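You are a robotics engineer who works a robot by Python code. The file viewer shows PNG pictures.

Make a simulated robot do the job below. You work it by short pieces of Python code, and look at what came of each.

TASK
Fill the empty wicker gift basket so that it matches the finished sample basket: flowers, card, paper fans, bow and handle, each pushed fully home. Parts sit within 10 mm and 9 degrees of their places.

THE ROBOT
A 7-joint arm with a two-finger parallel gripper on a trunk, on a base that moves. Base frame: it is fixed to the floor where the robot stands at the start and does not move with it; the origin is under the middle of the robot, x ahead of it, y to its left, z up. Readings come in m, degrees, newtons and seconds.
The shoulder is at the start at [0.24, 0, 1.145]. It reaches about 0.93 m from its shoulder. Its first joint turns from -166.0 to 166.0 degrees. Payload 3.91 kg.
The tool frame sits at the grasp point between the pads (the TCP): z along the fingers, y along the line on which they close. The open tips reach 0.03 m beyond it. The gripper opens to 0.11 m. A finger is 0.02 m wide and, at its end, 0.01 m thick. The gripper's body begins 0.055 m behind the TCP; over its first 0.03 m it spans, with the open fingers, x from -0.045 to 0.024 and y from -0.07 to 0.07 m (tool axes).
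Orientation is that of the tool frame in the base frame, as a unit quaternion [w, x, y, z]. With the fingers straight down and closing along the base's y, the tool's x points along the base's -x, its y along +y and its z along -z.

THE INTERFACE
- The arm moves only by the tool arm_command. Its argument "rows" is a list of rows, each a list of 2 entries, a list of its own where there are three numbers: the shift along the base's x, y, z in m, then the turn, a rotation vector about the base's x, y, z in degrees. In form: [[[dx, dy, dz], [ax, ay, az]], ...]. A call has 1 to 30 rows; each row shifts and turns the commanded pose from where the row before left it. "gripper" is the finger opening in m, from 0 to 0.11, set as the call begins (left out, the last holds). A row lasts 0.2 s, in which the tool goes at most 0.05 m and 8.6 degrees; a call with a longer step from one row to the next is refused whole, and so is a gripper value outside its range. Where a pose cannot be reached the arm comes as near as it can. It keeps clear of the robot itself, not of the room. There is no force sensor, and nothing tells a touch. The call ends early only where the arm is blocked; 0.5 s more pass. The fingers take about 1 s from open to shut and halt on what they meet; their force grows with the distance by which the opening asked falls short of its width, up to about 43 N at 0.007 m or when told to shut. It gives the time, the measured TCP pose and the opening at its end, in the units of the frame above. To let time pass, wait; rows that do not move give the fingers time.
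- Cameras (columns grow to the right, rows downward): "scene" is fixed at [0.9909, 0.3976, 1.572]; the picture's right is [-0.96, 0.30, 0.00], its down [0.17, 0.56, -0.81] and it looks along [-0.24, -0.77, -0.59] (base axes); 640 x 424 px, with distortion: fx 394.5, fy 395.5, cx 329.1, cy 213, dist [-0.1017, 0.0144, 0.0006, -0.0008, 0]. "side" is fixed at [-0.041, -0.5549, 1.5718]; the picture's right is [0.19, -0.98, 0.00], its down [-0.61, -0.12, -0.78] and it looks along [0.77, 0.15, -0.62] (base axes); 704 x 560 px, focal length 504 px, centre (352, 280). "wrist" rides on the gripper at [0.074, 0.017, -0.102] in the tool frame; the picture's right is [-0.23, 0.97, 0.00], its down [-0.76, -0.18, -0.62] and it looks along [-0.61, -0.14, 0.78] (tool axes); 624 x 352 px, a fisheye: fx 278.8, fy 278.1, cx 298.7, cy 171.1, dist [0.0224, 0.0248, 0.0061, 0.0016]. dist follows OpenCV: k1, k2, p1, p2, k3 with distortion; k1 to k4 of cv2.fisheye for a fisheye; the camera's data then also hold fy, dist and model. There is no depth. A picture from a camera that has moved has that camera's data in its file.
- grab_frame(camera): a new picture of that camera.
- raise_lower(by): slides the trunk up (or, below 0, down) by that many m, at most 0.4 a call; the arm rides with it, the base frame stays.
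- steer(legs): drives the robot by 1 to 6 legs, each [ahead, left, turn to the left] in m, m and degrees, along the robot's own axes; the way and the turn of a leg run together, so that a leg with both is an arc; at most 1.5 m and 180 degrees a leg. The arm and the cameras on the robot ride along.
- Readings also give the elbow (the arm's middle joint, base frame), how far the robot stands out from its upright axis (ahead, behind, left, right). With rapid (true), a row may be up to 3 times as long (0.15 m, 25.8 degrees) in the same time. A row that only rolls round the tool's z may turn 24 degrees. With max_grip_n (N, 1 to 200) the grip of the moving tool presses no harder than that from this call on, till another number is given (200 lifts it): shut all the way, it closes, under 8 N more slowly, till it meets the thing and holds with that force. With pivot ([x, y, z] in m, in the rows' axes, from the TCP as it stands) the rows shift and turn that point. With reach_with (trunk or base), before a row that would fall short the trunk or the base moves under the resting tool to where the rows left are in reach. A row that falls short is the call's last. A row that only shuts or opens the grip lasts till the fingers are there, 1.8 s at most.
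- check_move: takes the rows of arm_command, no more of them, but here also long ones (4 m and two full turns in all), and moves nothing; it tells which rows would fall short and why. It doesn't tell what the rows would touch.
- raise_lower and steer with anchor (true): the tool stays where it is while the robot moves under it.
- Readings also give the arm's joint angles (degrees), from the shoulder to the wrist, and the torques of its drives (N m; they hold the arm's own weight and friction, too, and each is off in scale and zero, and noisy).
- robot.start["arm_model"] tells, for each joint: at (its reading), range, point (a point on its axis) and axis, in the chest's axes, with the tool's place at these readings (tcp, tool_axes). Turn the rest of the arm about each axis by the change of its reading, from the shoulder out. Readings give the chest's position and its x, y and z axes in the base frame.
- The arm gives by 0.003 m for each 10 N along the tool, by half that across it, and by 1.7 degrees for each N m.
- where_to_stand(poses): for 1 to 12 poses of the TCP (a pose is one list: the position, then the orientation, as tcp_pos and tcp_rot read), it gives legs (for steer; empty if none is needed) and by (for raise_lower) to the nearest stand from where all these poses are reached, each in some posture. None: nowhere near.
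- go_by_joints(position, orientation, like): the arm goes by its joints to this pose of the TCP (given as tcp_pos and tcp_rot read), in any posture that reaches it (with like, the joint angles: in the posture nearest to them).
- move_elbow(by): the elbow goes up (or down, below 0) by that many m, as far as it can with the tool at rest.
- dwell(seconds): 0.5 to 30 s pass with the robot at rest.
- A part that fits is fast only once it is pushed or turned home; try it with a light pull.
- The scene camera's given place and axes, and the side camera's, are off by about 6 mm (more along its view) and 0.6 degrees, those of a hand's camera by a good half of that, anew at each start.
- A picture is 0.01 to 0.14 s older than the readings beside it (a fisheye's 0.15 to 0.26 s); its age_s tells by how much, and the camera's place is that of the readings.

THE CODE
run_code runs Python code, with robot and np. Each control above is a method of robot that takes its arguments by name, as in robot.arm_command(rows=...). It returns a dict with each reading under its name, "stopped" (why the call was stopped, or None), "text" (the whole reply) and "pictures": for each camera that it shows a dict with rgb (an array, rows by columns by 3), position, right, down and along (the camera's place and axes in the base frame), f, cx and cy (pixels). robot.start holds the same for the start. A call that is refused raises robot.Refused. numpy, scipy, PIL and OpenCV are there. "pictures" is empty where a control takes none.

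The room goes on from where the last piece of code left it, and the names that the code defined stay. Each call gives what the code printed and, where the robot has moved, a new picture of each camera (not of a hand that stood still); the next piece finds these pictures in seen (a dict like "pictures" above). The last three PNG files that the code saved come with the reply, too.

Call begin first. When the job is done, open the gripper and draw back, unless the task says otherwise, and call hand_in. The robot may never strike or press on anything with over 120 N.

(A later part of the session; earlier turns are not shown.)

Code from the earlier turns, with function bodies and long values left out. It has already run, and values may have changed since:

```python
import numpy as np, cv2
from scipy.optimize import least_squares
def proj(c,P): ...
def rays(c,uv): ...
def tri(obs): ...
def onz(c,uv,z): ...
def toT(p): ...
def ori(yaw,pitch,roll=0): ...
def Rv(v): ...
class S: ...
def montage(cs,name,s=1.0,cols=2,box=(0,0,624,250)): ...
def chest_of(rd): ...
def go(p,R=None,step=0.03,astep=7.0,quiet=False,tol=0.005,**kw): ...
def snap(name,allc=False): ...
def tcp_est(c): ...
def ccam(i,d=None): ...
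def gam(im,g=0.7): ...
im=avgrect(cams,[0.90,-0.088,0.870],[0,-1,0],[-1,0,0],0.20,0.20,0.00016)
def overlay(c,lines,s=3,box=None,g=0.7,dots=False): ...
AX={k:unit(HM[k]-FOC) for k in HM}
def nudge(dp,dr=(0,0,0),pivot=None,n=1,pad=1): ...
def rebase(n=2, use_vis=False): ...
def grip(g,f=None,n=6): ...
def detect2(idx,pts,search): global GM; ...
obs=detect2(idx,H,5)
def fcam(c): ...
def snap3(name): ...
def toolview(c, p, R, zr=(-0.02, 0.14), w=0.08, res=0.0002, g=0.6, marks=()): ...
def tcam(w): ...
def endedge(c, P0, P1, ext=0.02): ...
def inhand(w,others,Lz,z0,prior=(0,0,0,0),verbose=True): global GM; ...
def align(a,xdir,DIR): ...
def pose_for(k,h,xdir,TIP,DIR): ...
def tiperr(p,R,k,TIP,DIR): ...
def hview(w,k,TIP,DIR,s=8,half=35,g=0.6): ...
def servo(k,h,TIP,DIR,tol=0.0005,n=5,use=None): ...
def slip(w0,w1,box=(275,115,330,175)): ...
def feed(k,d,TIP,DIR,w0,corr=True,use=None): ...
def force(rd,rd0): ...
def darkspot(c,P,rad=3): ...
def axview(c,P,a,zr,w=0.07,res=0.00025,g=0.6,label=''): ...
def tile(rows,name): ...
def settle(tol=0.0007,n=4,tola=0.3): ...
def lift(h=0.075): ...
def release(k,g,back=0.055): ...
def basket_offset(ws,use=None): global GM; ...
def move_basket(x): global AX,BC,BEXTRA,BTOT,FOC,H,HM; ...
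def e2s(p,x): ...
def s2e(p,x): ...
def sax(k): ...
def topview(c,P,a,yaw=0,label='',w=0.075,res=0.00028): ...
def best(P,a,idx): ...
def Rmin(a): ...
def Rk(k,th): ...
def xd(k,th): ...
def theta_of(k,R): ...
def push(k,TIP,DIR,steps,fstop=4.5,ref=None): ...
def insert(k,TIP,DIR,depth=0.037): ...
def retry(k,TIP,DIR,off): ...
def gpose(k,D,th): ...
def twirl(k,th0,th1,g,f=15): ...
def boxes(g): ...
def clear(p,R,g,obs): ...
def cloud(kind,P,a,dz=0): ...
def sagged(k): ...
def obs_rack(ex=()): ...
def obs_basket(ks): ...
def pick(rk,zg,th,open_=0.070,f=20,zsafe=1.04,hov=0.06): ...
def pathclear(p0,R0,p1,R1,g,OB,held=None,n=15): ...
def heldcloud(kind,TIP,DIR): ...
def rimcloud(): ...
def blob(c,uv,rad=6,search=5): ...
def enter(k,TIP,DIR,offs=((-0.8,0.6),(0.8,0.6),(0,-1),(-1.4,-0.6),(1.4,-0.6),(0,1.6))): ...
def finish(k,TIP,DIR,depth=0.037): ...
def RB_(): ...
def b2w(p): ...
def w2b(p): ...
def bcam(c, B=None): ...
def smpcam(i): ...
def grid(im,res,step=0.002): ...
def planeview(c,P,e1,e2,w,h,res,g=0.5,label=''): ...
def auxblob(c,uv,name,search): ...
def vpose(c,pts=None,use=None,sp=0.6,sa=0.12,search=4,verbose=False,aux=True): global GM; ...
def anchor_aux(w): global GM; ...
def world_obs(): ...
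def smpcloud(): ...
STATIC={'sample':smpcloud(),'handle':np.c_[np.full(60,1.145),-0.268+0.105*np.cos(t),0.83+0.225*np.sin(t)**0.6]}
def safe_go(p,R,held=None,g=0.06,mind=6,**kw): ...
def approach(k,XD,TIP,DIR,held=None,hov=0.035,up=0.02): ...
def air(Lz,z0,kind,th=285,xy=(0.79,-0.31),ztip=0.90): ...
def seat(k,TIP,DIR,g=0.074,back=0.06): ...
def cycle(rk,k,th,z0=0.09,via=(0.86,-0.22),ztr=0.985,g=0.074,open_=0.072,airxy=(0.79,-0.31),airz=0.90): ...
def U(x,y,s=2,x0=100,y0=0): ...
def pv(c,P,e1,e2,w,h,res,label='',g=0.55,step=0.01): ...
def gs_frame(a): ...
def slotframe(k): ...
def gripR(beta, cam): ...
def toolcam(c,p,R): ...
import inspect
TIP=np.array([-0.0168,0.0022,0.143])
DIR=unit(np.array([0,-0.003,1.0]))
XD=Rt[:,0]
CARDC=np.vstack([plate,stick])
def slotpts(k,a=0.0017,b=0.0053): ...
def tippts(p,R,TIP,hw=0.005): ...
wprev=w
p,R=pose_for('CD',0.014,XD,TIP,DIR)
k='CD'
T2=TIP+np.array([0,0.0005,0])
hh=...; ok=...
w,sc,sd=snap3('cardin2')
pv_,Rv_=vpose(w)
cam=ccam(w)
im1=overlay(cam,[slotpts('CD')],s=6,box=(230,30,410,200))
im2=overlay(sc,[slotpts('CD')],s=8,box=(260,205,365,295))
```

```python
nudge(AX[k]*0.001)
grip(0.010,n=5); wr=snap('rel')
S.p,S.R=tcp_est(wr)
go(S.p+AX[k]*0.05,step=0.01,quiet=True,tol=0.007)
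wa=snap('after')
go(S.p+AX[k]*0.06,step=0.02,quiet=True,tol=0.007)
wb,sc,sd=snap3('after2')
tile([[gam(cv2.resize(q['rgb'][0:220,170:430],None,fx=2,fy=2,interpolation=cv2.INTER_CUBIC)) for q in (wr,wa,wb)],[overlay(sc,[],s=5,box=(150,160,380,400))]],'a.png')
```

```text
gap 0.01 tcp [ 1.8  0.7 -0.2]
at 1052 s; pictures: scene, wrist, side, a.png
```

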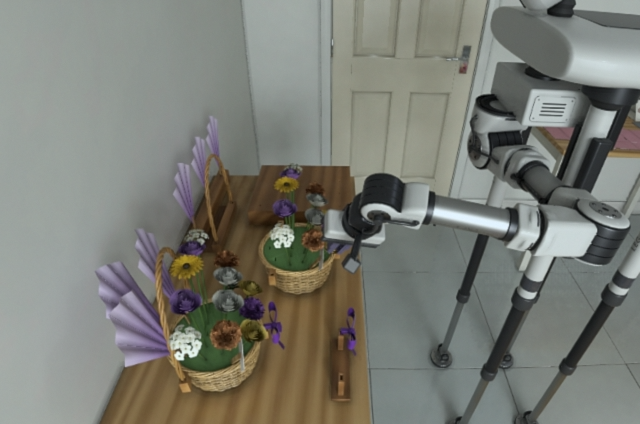

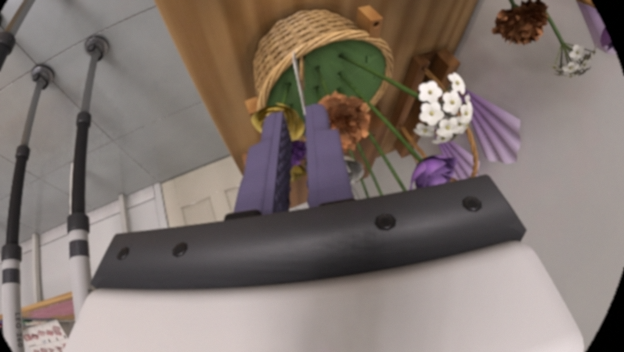

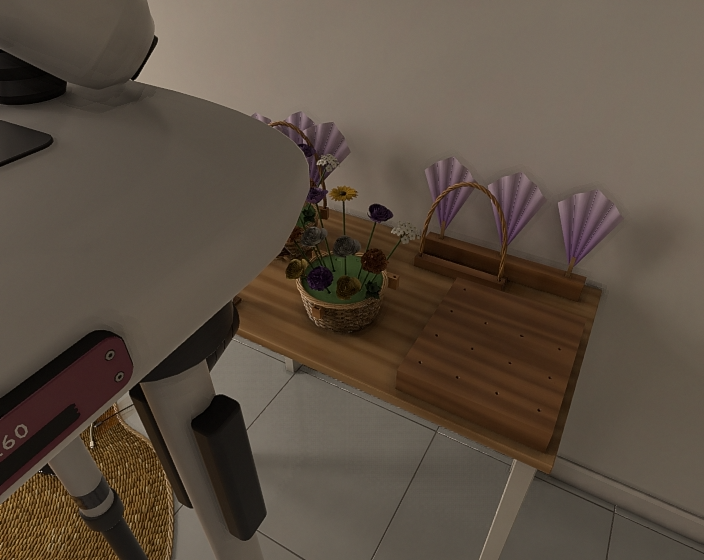

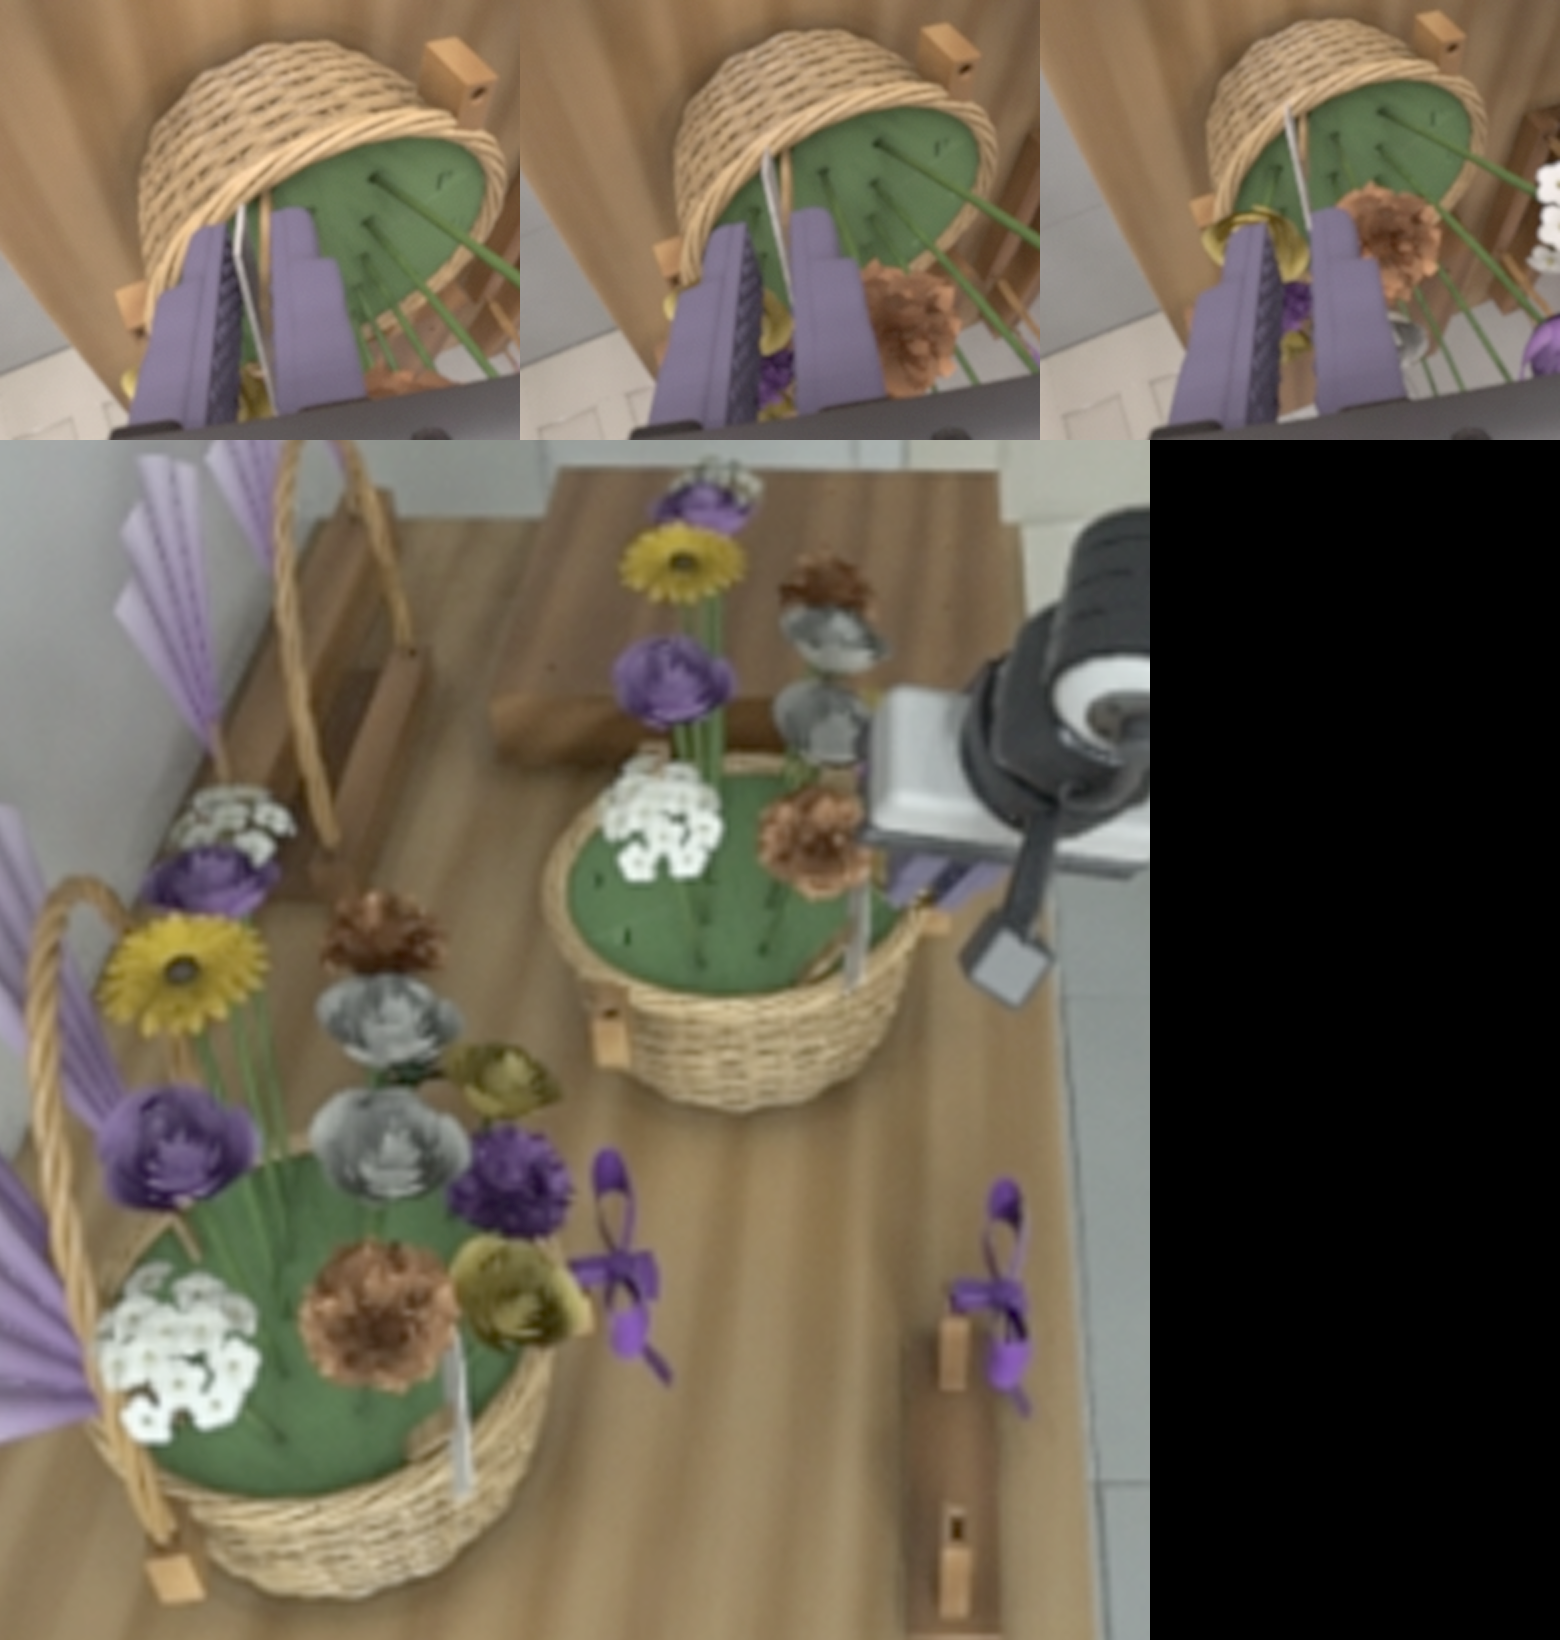

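```python
p,R=pose_for('CD',-0.0375,XD,TIP,DIR); STATIC['card']=CARDC@R.T+p
CARDB=w2b(STATIC['card']) 
montage([S.shots[i] for i in (11,12,13,14,15,16,17,18,19,20,21,488,489,490,491)],'a.png',s=1.0,cols=3,box=(0,0,624,270))
for i in list(range(0,64)):
    c=S.shots[i]
    print(i,c.get('cam'),c.get('name'),np.round(c['position'],2),np.round(c['along'],2))
```

```text
0 wrist b0 [ 0.91 -0.12  1.23] [-0.13  0.14 -0.98]
1 wrist b1 [ 0.91 -0.12  1.1 ] [-0.14  0.14 -0.98]
2 wrist basket [ 0.97 -0.12  1.1 ] [-0.46  0.14 -0.87]
3 wrist basket [ 0.86 -0.2   1.1 ] [ 0.23  0.62 -0.75]
4 wrist basket [ 0.96 -0.04  1.11] [-0.36 -0.37 -0.86]
5 wrist basket [ 0.91 -0.13  1.1 ] [-0.19  0.06 -0.98]
6 wrist basket [ 0.89 -0.1   1.1 ] [-0.03  0.19 -0.98]
7 wrist basket [ 0.79 -0.05  1.08] [ 0.39 -0.07 -0.92]
8 wrist basket [ 0.77 -0.11  1.05] [ 0.45  0.12 -0.89]
9 wrist basket [ 0.77 -0.11  1.05] [ 0.45  0.12 -0.88]
10 wrist basket [ 0.83 -0.04  1.06] [ 0.21 -0.08 -0.97]
11 wrist s [ 0.77 -0.04  1.21] [ 0.38  0.15 -0.91]
12 wrist s [0.78 0.01 1.16] [ 0.54  0.41 -0.73]
13 wrist s [0.76 0.15 1.15] [ 0.72  0.14 -0.68]
14 wrist s [0.77 0.28 1.17] [ 0.67 -0.09 -0.74]
15 wrist s [ 0.87 -0.06  1.15] [ 0.41  0.46 -0.79]
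16 wrist s [ 0.87 -0.14  1.07] [ 0.48  0.86 -0.19]
17 wrist s [ 0.96 -0.13  1.04] [ 0.46  0.88 -0.14]
18 wrist s [ 0.78 -0.01  1.05] [ 0.76  0.62 -0.21]
19 wrist cardbow [0.7  0.15 1.13] [ 0.45  0.14 -0.88]
20 wrist cardbow [0.59 0.17 1.04] [ 0.72  0.15 -0.67]
21 wrist cardbow [0.64 0.03 1.07] [ 0.42  0.42 -0.8 ]
22 wrist rack [ 0.86 -0.11  1.1 ] [ 0.28 -0.76 -0.59]
23 scene rack [0.81 0.69 1.57] [ 0.02 -0.81 -0.59]
24 side rack [ 0.14 -0.54  1.57] [ 0.68  0.39 -0.62]
25 wrist rack [ 0.73 -0.2   1.12] [ 0.57 -0.23 -0.79]
26 wrist rack [ 0.63 -0.37  1.12] [ 0.66  0.03 -0.75]
27 scene rack [0.81 0.69 1.57] [ 0.02 -0.81 -0.59]
28 side rack [ 0.14 -0.54  1.57] [ 0.68  0.39 -0.62]
29 wrist rack [ 0.64 -0.51  1.13] [ 0.62  0.03 -0.79]
30 scene rack [0.81 0.69 1.57] [ 0.02 -0.81 -0.59]
31 side rack [ 0.14 -0.54  1.57] [ 0.68  0.39 -0.62]
32 wrist rack [ 0.63 -0.59  1.1 ] [ 0.55  0.05 -0.84]
33 wrist rack [ 0.6  -0.45  1.06] [ 0.61 -0.02 -0.79]
34 scene rack [0.81 0.69 1.57] [ 0.02 -0.81 -0.59]
35 side rack [ 0.14 -0.54  1.57] [ 0.68  0.39 -0.62]
36 wrist rack [ 0.62 -0.27  1.06] [ 0.59 -0.18 -0.79]
37 wrist t [ 0.87 -0.18  1.1 ] [ 0.14  0.6  -0.78]
38 wrist t [ 0.88 -0.18  1.1 ] [ 0.15  0.6  -0.78]
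39 wrist t [ 0.88 -0.18  1.1 ] [ 0.14  0.6  -0.78]
40 wrist t [ 0.88 -0.18  1.1 ] [ 0.14  0.6  -0.78]
41 wrist t [ 0.88 -0.18  1.1 ] [ 0.14  0.61 -0.78]
42 wrist t [ 0.88 -0.18  1.1 ] [ 0.14  0.61 -0.78]
43 wrist t [ 0.87 -0.18  1.1 ] [ 0.14  0.61 -0.78]
44 wrist t [ 0.87 -0.18  1.1 ] [ 0.14  0.61 -0.78]
45 wrist t [ 0.88 -0.17  1.1 ] [ 0.14  0.6  -0.78]
46 wrist t [ 0.88 -0.17  1.1 ] [ 0.14  0.61 -0.78]
47 wrist t [ 0.88 -0.18  1.1 ] [ 0.14  0.61 -0.78]
48 wrist t [ 0.87 -0.18  1.1 ] [ 0.14  0.61 -0.78]
49 wrist t [ 0.87 -0.18  1.1 ] [ 0.14  0.6  -0.78]
50 wrist t [ 0.88 -0.18  1.1 ] [ 0.14  0.61 -0.78]
51 wrist t [ 0.87 -0.18  1.09] [ 0.14  0.6  -0.78]
52 wrist t [ 0.88 -0.18  1.1 ] [ 0.14  0.6  -0.78]
53 wrist rb [ 0.8  -0.18  1.14] [ 0.5   0.37 -0.78]
54 wrist h00 [ 0.71 -0.32  1.06] [ 0.61 -0.14 -0.78]
55 scene h00 [0.81 0.69 1.57] [ 0.02 -0.81 -0.59]
56 side h00 [ 0.14 -0.54  1.57] [ 0.68  0.39 -0.62]
57 wrist rb [ 0.71 -0.31  1.01] [ 0.6  -0.14 -0.78]
58 wrist rb [ 0.71 -0.31  1.01] [ 0.6  -0.14 -0.78]
59 wrist pre [ 0.71 -0.31  1.01] [ 0.61 -0.14 -0.78]
60 wrist grip [ 0.71 -0.31  1.01] [ 0.61 -0.14 -0.78]
61 wrist lift [ 0.71 -0.31  1.03] [ 0.61 -0.14 -0.78]
62 wrist lift [ 0.71 -0.31  1.09] [ 0.61 -0.14 -0.78]
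63 scene lift [0.81 0.69 1.57] [ 0.02 -0.81 -0.59]
at 1052 s; pictures: a.png
```

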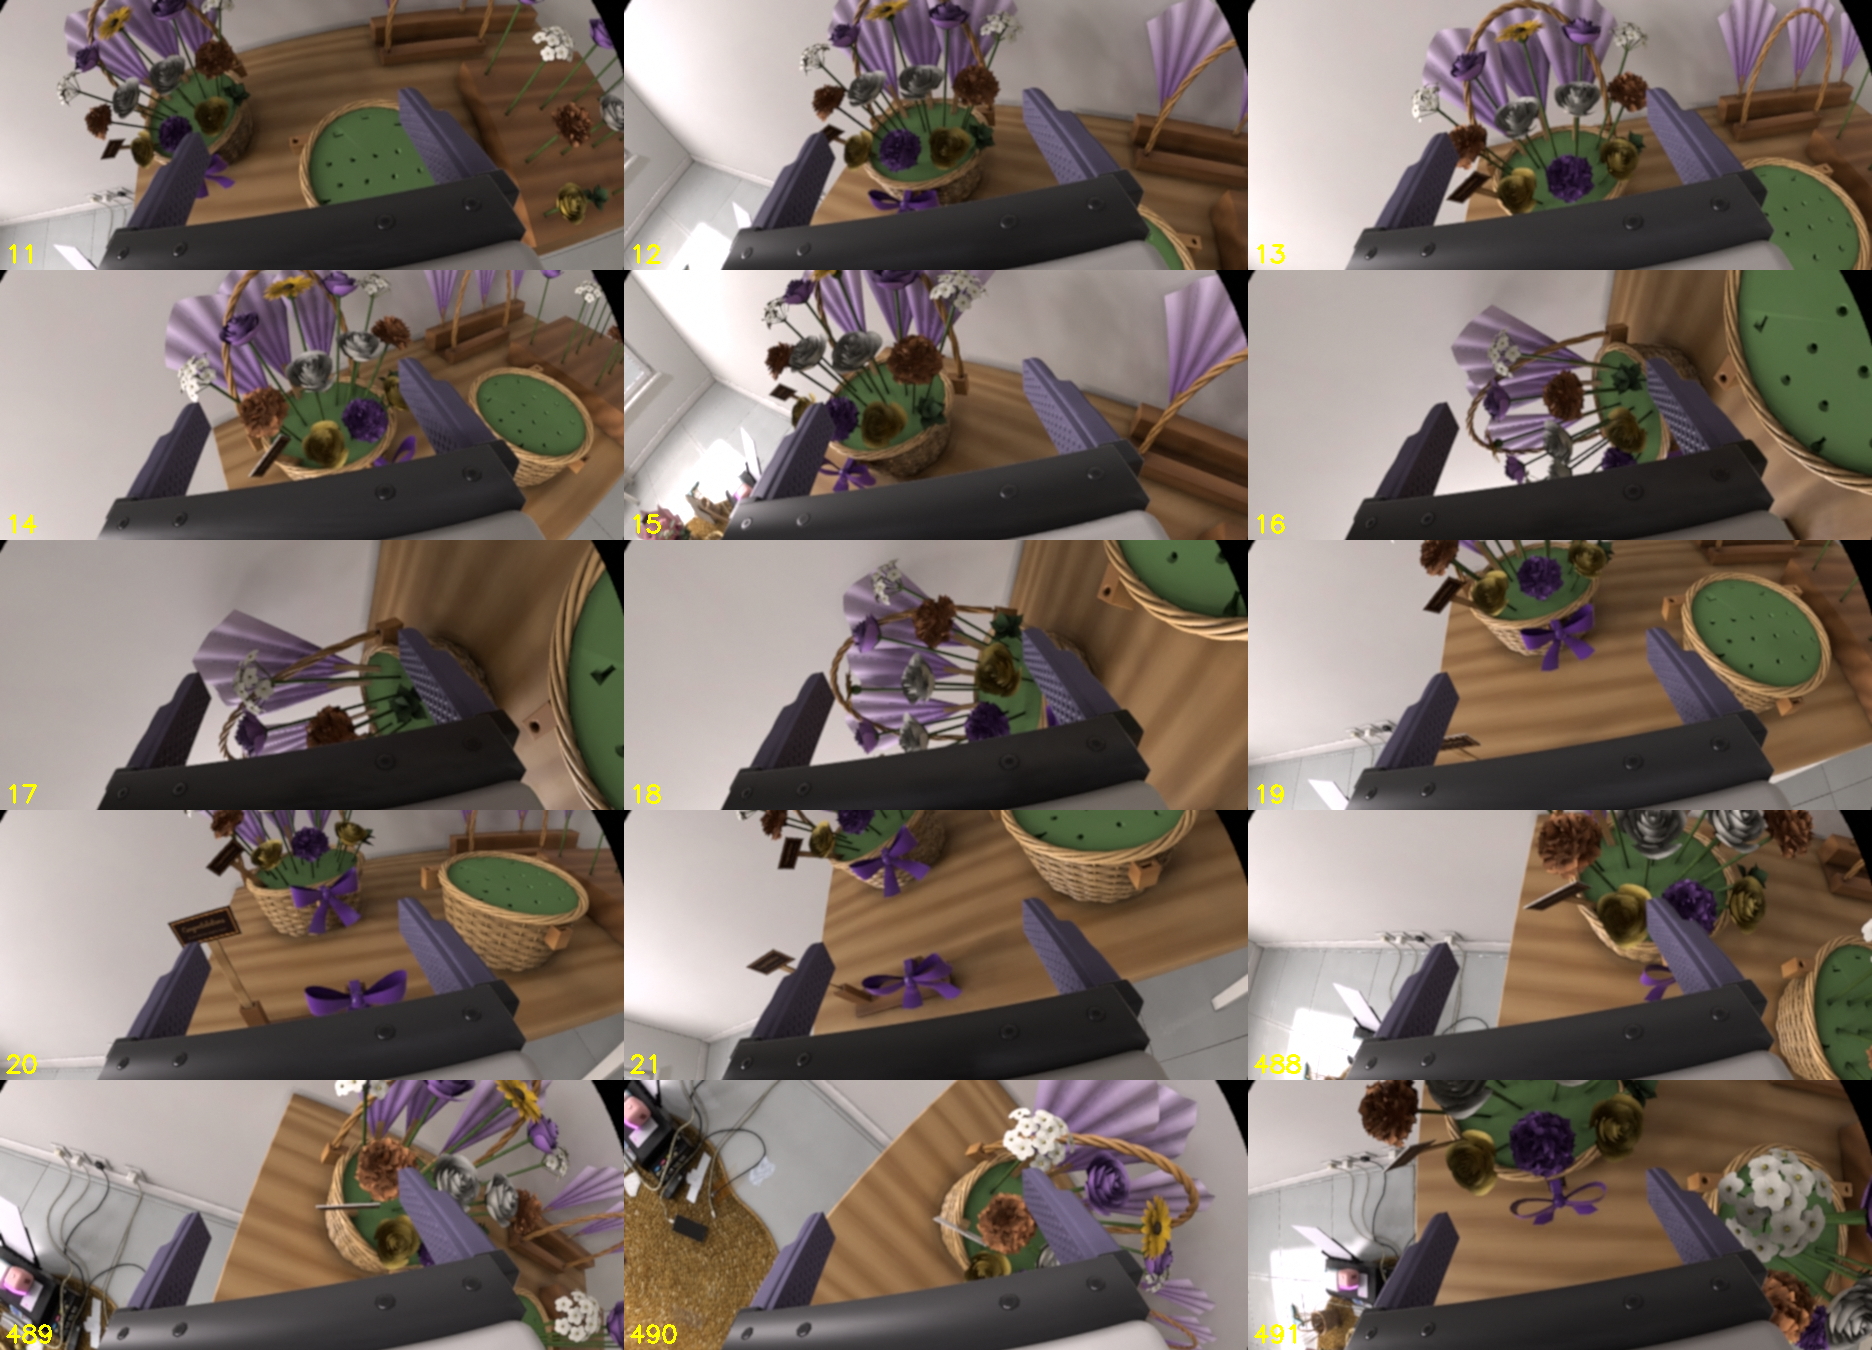

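```python
print(STATIC['handle'].min(0),STATIC['handle'].max(0))
safe_go([0.74,0.10,1.17],None,None,0.01,mind=15)
safe_go([0.78,0.0,1.2],ori(0,60,0),None,0.11,mind=25,gripper=0.11)
fs=[]
for p,R in (([0.90,-0.20,1.17],ori(-10,25,0)),([0.90,-0.36,1.12],ori(0,10,0)),([0.93,-0.45,1.02],ori(-5,-5,0))):
    try:
        safe_go(p,R,None,0.11,mind=25); w=snap('fanrack'); fs.append(w); print(w['i'],w['rd']['joint angles'],np.round(toT(w['rd']['elbow']),2))
    except RuntimeError as e: print(e); break
montage(fs,'a.png',s=2.0,cols=1,box=(0,0,624,270))
```

```text
[ 1.145 -0.373  0.83 ] [ 1.145 -0.163  1.055]
557 [-68.0, 100.8, 71.9, 139.2, 130.2, 67.1, -74.5] [0.58 0.16 1.22]
558 [-28.9, 105.3, 94.3, 133.5, 158.7, 99.1, -105.6] [ 0.74 -0.01  1.23]
559 [7.6, 117.5, 139.1, 116.2, 163.8, 99.6, -143.6] [ 0.75 -0.21  1.29]
at 1065 s; pictures: scene, wrist, side, a.png
```

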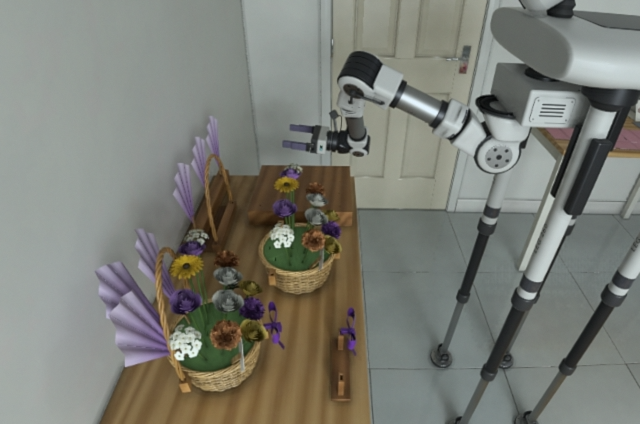

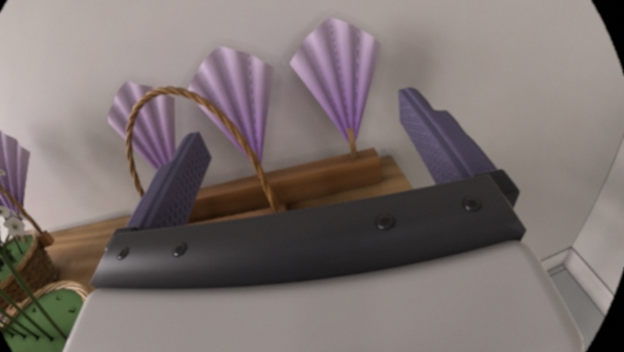

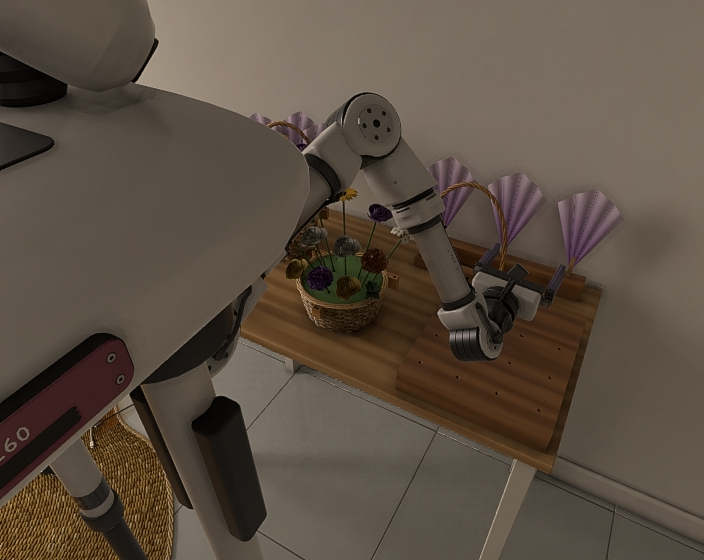

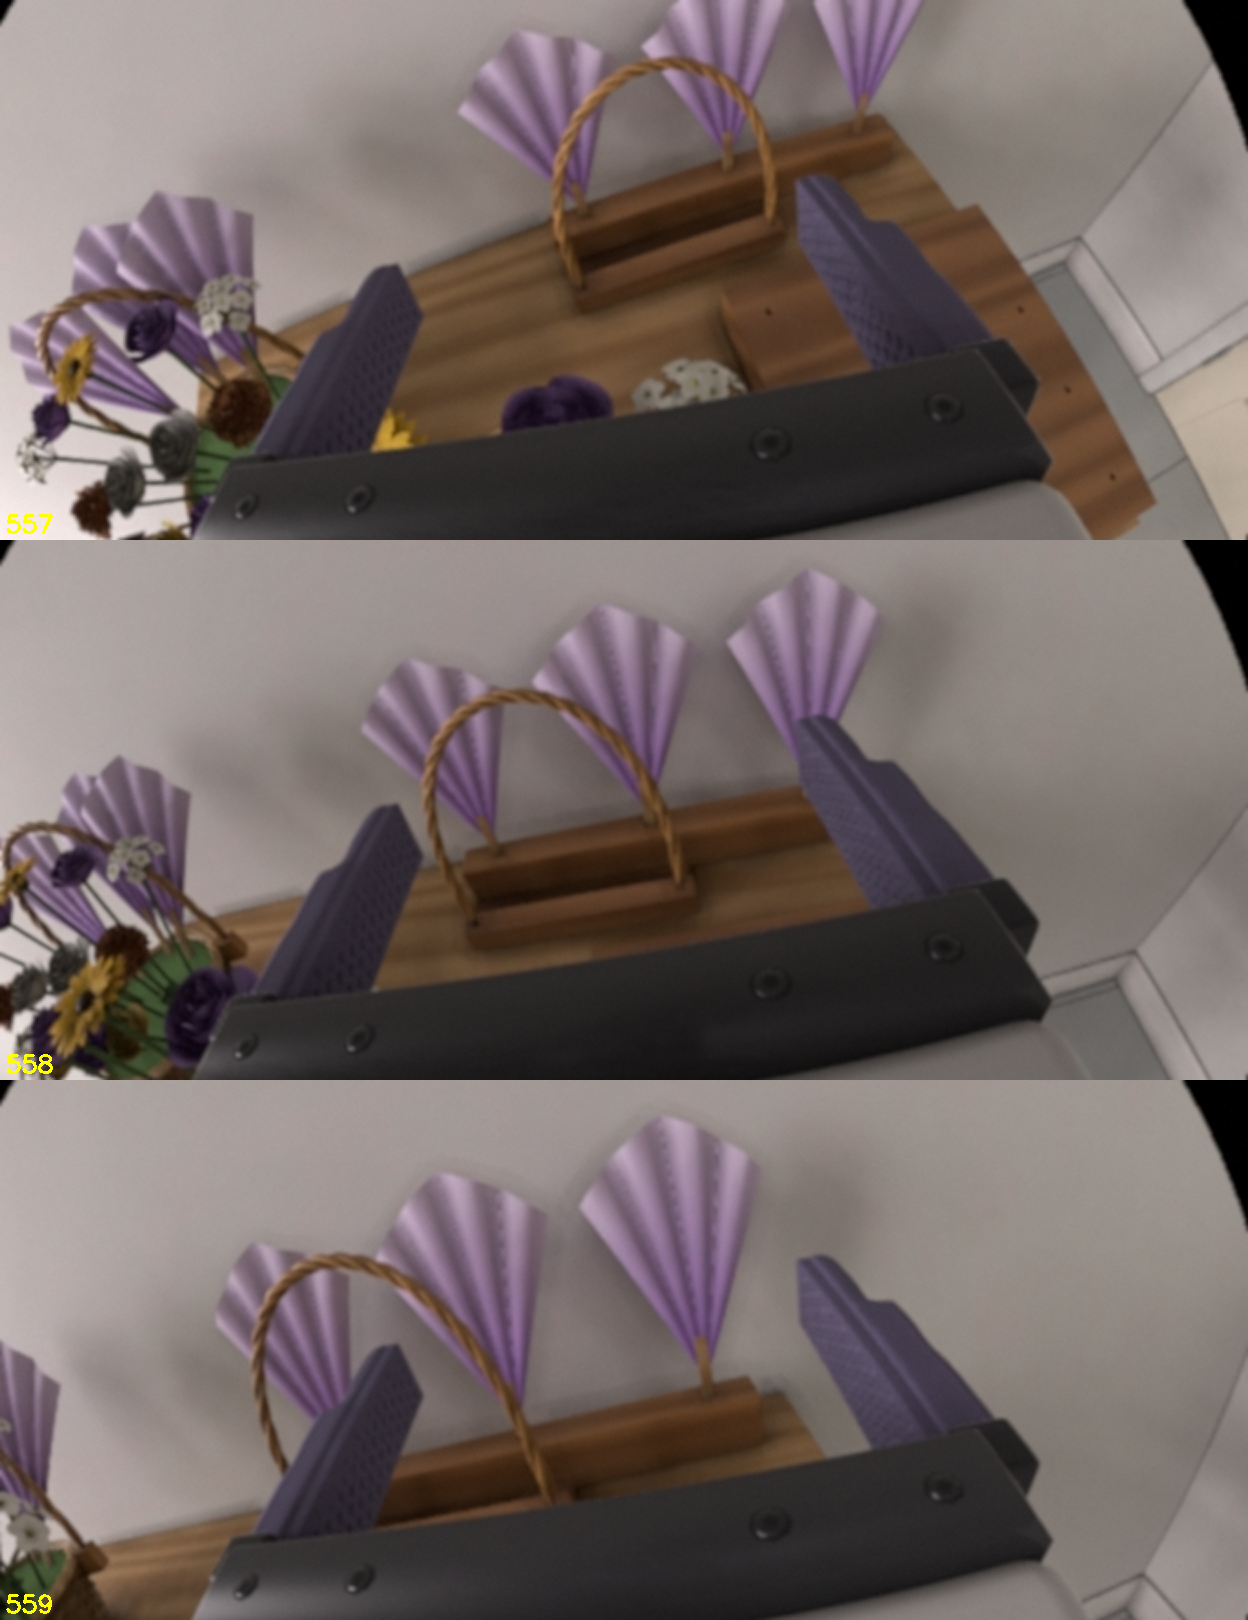

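```python
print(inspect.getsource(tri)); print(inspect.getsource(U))
c7,c8,c9=[ccam(i) for i in (557,558,559)]
def u2(x,y,oy=0): return np.array([(x+.5)/2-.5,(y-oy+.5)/2-.5])
obs={'1L':[(c7,u2(459,109)),(c8,u2(362,729,540)),(c9,u2(215,1323,1080))],
'1P':[(c7,u2(521,30)),(c8,u2(410,659,540)),(c9,u2(254,1243,1080))],
'1F':[(c7,u2(585,214)),(c8,u2(499,851,540))],
'2L':[(c7,u2(643,47)),(c8,u2(533,681,540)),(c9,u2(376,1256,1080))],
'2P':[(c8,u2(606,605,540)),(c9,u2(442,1172,1080))],
'2R':[(c8,u2(692,643,540)),(c9,u2(547,1215,1080))],
'3L':[(c8,u2(727,641,540)),(c9,u2(580,1206,1080))],
'3P':[(c8,u2(812,568,540)),(c9,u2(668,1115,1080))],
'3R':[(c8,u2(879,611,540)),(c9,u2(759,1166,1080))],
'3S':[(c7,u2(864,94)),(c9,u2(702,1338,1080))],
'3F':[(c7,u2(857,129)),(c9,u2(709,1396,1080))],
'corner':[(c7,u2(1078,238)),(c8,u2(1133,953,540))]}
for n,o_ in obs.items():
    try: print(n,tri([a for a,b in o_],[b for a,b in o_]))
    except Exception as e: print(n,tri(o_))
w,sc,sd=snap3('wall')
im=pv(sd,[1.2,-0.7,0],[0,-1,0],[-1,0,0],0.8,0.6,0.001,'floor',step=0.05)
im2=pv(c7,[1.2,-1.0,0],[0,-1,0],[-1,0,0],0.8,0.6,0.001,'floor',step=0.05)
im3=pv(ccam(488),[1.2,0.8,0],[0,-1,0],[-1,0,0],0.8,0.6,0.001,'floor',step=0.05)
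im4=pv(ccam(489),[1.2,0.8,0],[0,-1,0],[-1,0,0],0.8,0.6,0.001,'floor',step=0.05)
tile([[im,im2],[im3,im4]],'a.png')
```

```text
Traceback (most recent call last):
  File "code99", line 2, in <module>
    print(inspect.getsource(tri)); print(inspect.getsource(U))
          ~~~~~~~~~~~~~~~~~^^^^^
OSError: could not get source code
at 1065 s; pictures: none, as the robot has not moved
```

```python
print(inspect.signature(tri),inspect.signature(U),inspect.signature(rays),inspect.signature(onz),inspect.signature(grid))
def tri2(o_):
    A=np.zeros((3,3)); b=np.zeros(3)
    for c,uv in o_:
        d=rays(c,[uv])[0]; d=d/np.linalg.norm(d); M=np.eye(3)-np.outer(d,d); A+=M; b+=M@c['position']
    P=np.linalg.solve(A,b)
    r=least_squares(lambda P:np.concatenate([proj(c,P)[0]-uv for c,uv in o_]),P)
    return r.x,round(float(np.sqrt(np.mean(r.fun**2))),2)
c7,c8,c9=[ccam(i) for i in (557,558,559)]
def u2(x,y,oy=0,s=2,ox=0): return np.array([(x-ox+.5)/s-.5,(y-oy+.5)/s-.5])
obs={'1L':[(c7,u2(459,109)),(c8,u2(362,729,540)),(c9,u2(215,1323,1080))],
'1P':[(c7,u2(521,30)),(c8,u2(410,659,540)),(c9,u2(254,1243,1080))],
'1F':[(c7,u2(585,214)),(c8,u2(499,851,540))],
'2L':[(c7,u2(643,47)),(c8,u2(533,681,540)),(c9,u2(376,1256,1080))],
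'2P':[(c8,u2(606,605,540)),(c9,u2(442,1172,1080))],
'2R':[(c8,u2(692,643,540)),(c9,u2(547,1215,1080))],
'3L':[(c8,u2(727,641,540)),(c9,u2(580,1206,1080))],
'3P':[(c8,u2(812,568,540)),(c9,u2(668,1115,1080))],
'3R':[(c8,u2(879,611,540)),(c9,u2(759,1166,1080))],
'3S':[(c7,u2(864,94)),(c9,u2(702,1338,1080))],
'3F':[(c7,u2(857,129)),(c9,u2(709,1396,1080))],
'corner':[(c7,u2(1078,238)),(c8,u2(1133,953,540))]}
for n,o_ in obs.items(): print(n,tri2(o_))
w,sc,sd=snap3('wall')
im=pv(sd,[1.2,-0.7,0],[0,-1,0],[-1,0,0],0.8,0.6,0.001,'floor',step=0.05)
im2=pv(c7,[1.2,-1.0,0],[0,-1,0],[-1,0,0],0.8,0.6,0.001,'floor',step=0.05)
im3=pv(ccam(488),[1.2,0.8,0],[0,-1,0],[-1,0,0],0.8,0.6,0.001,'floor',step=0.05)
im4=pv(ccam(489),[1.2,0.8,0],[0,-1,0],[-1,0,0],0.8,0.6,0.001,'floor',step=0.05)
tile([[im,im2],[im3,im4]],'a.png')
```

```text
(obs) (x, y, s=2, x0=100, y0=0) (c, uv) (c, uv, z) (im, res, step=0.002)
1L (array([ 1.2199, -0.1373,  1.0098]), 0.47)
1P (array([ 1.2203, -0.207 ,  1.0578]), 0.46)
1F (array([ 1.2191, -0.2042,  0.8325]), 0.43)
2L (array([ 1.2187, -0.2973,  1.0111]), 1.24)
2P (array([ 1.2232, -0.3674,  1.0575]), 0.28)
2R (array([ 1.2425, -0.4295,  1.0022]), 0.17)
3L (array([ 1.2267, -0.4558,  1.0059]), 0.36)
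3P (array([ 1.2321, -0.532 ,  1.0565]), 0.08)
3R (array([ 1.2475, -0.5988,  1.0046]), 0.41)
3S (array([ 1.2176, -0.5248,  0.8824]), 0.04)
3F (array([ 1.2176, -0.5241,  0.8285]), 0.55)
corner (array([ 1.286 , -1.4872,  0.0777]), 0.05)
at 1066 s; pictures: scene, wrist, side, a.png
```

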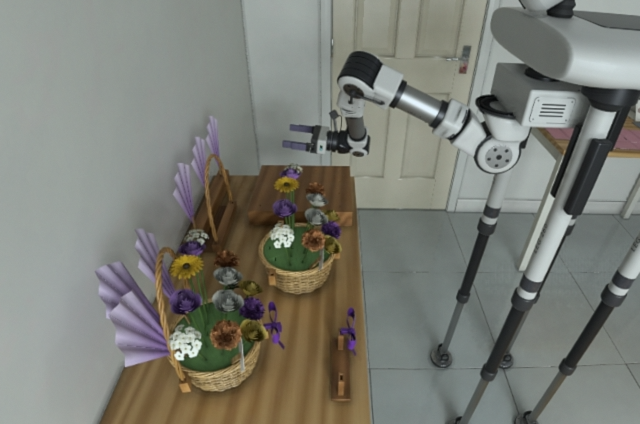

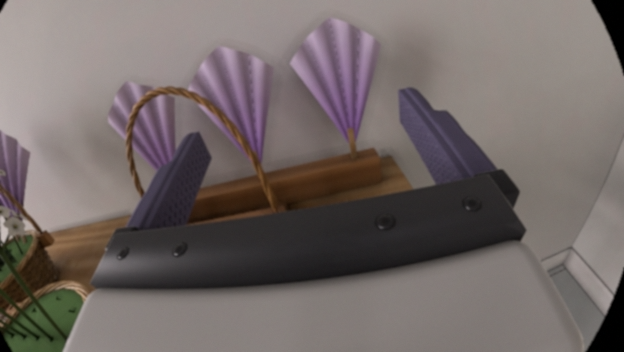

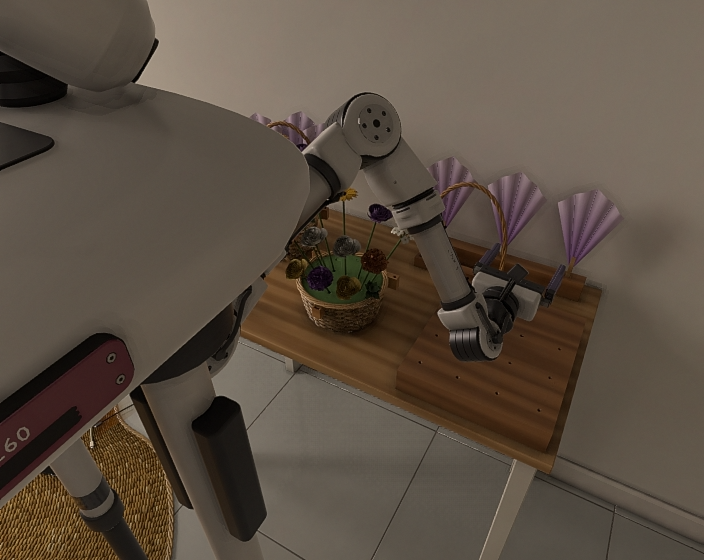

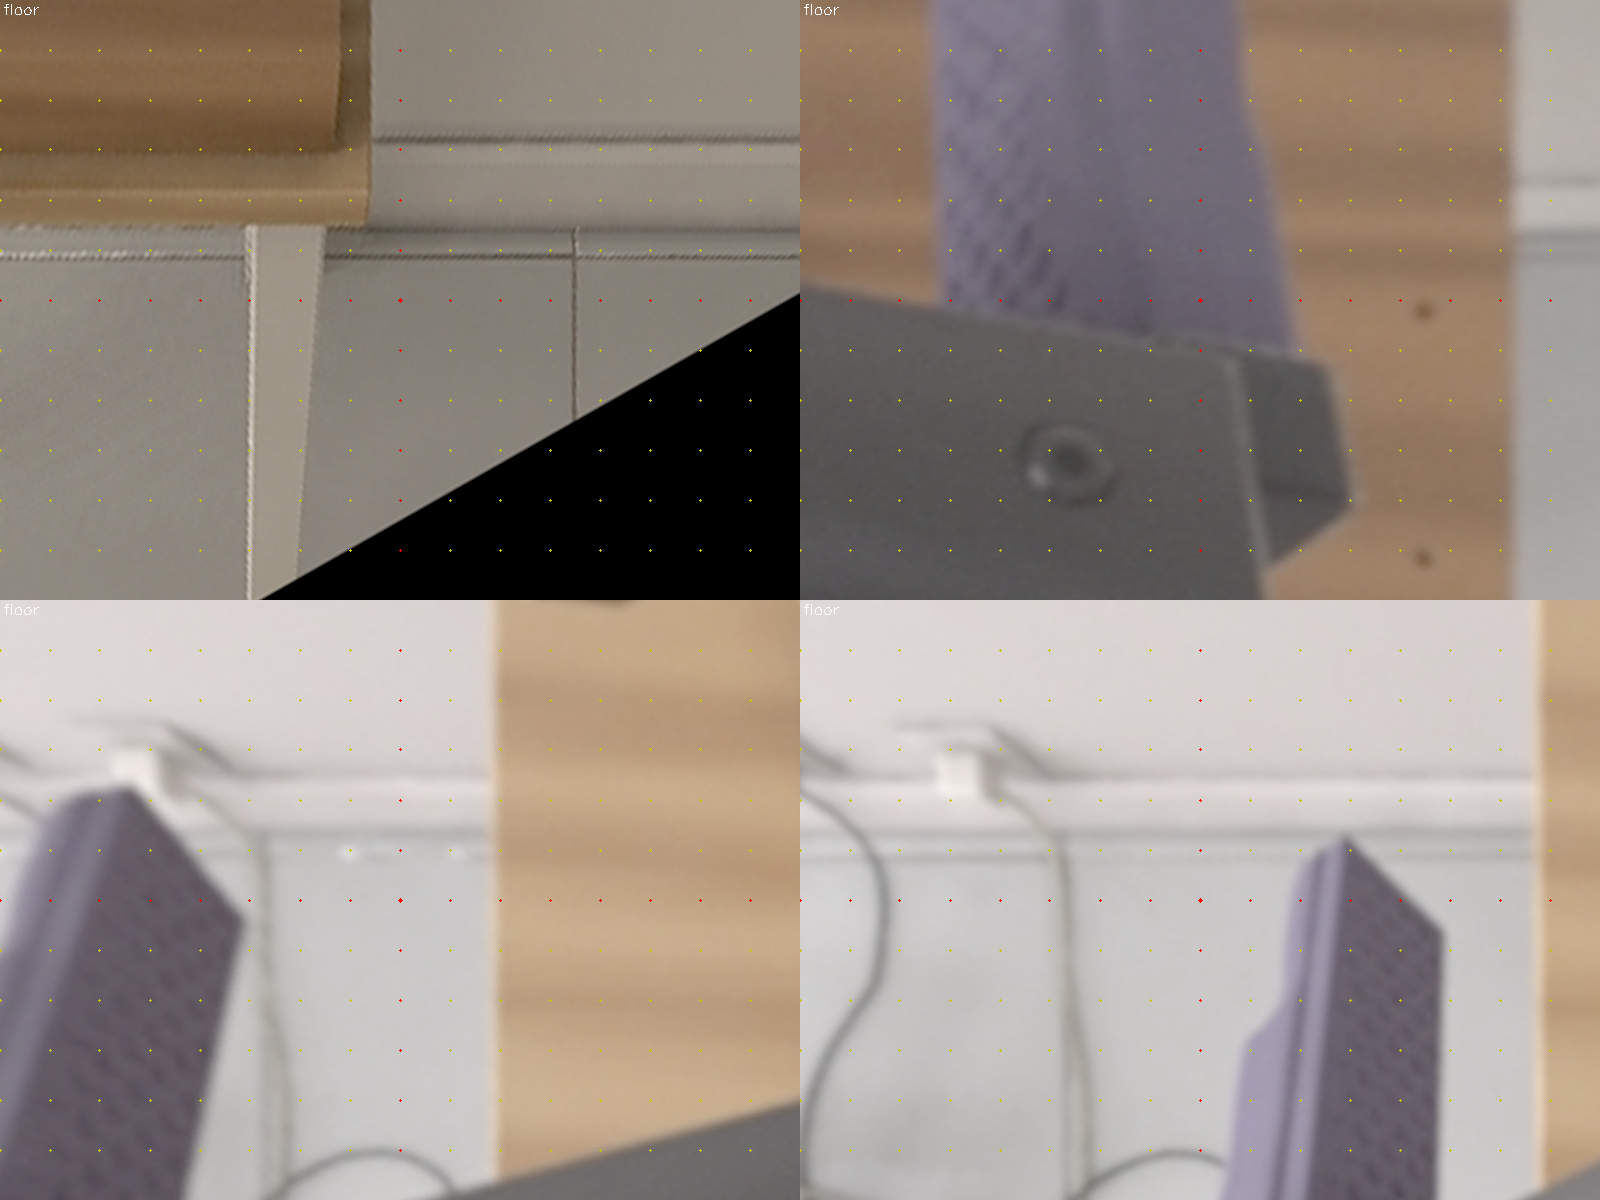

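```python
print({k_:v for k_,v in S.last.items() if k_ not in('pictures','text')})
print(robot.start['text'][:1500])
STATIC['wall']=np.array([[1.284,v,z] for v in np.arange(-0.75,0.3,0.006) for z in np.arange(0.8,1.5,0.008)])
safe_go([0.93,-0.40,1.15],ori(0,20,0),None,0.11,mind=25)
safe_go([0.98,-0.36,1.22],ori(0,50,0),None,0.11,mind=25)
print(S.last['joint angles'],toT(S.last['elbow']),chest_of(S.last))
```

```text
{'stopped': None, 'time_s': 1065.9, 'tcp_pos': [0.7364, -0.7236, 1.0194], 'tcp_rot': [0.151, 0.662, -0.139, 0.721], 'finger_gap': 0.1097, 'joint angles': [7.6, 117.5, 139.1, 116.2, 163.8, 99.6, -143.6], 'joint torques': [-0.51, 18.24, -3.94, -2.99, 0.58, 0.9, 0.02], 'elbow': [0.6403, -0.4383, 1.2877], 'trunk travel left (down, up)': [-0.66, 0.022], 'robot x, y, heading': [0.1227, -0.202, -17.8], 'stands out': [0.782, 0.34, 0.34, 0.377], 'chest position': [0.2545, -0.2479, 1.1455], 'chest axes': [[0.9521, -0.3058, 0.0], [0.3058, 0.9521, 0.0], [0.0, 0.0, 1.0]]}
time_s: 0.0
tcp_pos: [0.6525, 0.0636, 1.1943]
tcp_rot: [0.0, 0.001, 1.0, 0.0]
finger_gap: 0.11
joint angles: [-62.7, 101.9, 59.5, 106.4, 68.2, 114.6, 128.3]
joint torques: [-0.56, 15.95, -6.38, -2.55, -0.1, 0.08, 0.05]
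elbow: [0.4275, 0.2972, 1.2373]
trunk travel left (down, up): [-0.66, 0.022]
robot x, y, heading: [-0.0017, -0.0008, -0.0]
stands out: [0.703, 0.34, 0.365, 0.34]
chest position: [0.1401, -0.0002, 1.1449]
chest axes: [[1.0, 0.0, 0.0], [0.0, 1.0, 0.0], [0.0, 0.0, 1.0]]
[-26.1, 110.7, 73.5, 97.2, 105.3, 90.8, -71.3] [ 0.7299 -0.0326  1.2827] (array([ 0.3198, -0.154 ,  1.1461]), array([[ 0.9999, -0.0139,  0.    ],
       [ 0.0139,  0.9999,  0.    ],
       [ 0.    ,  0.    ,  1.    ]]))
at 1069 s; pictures: scene, wrist, side
```

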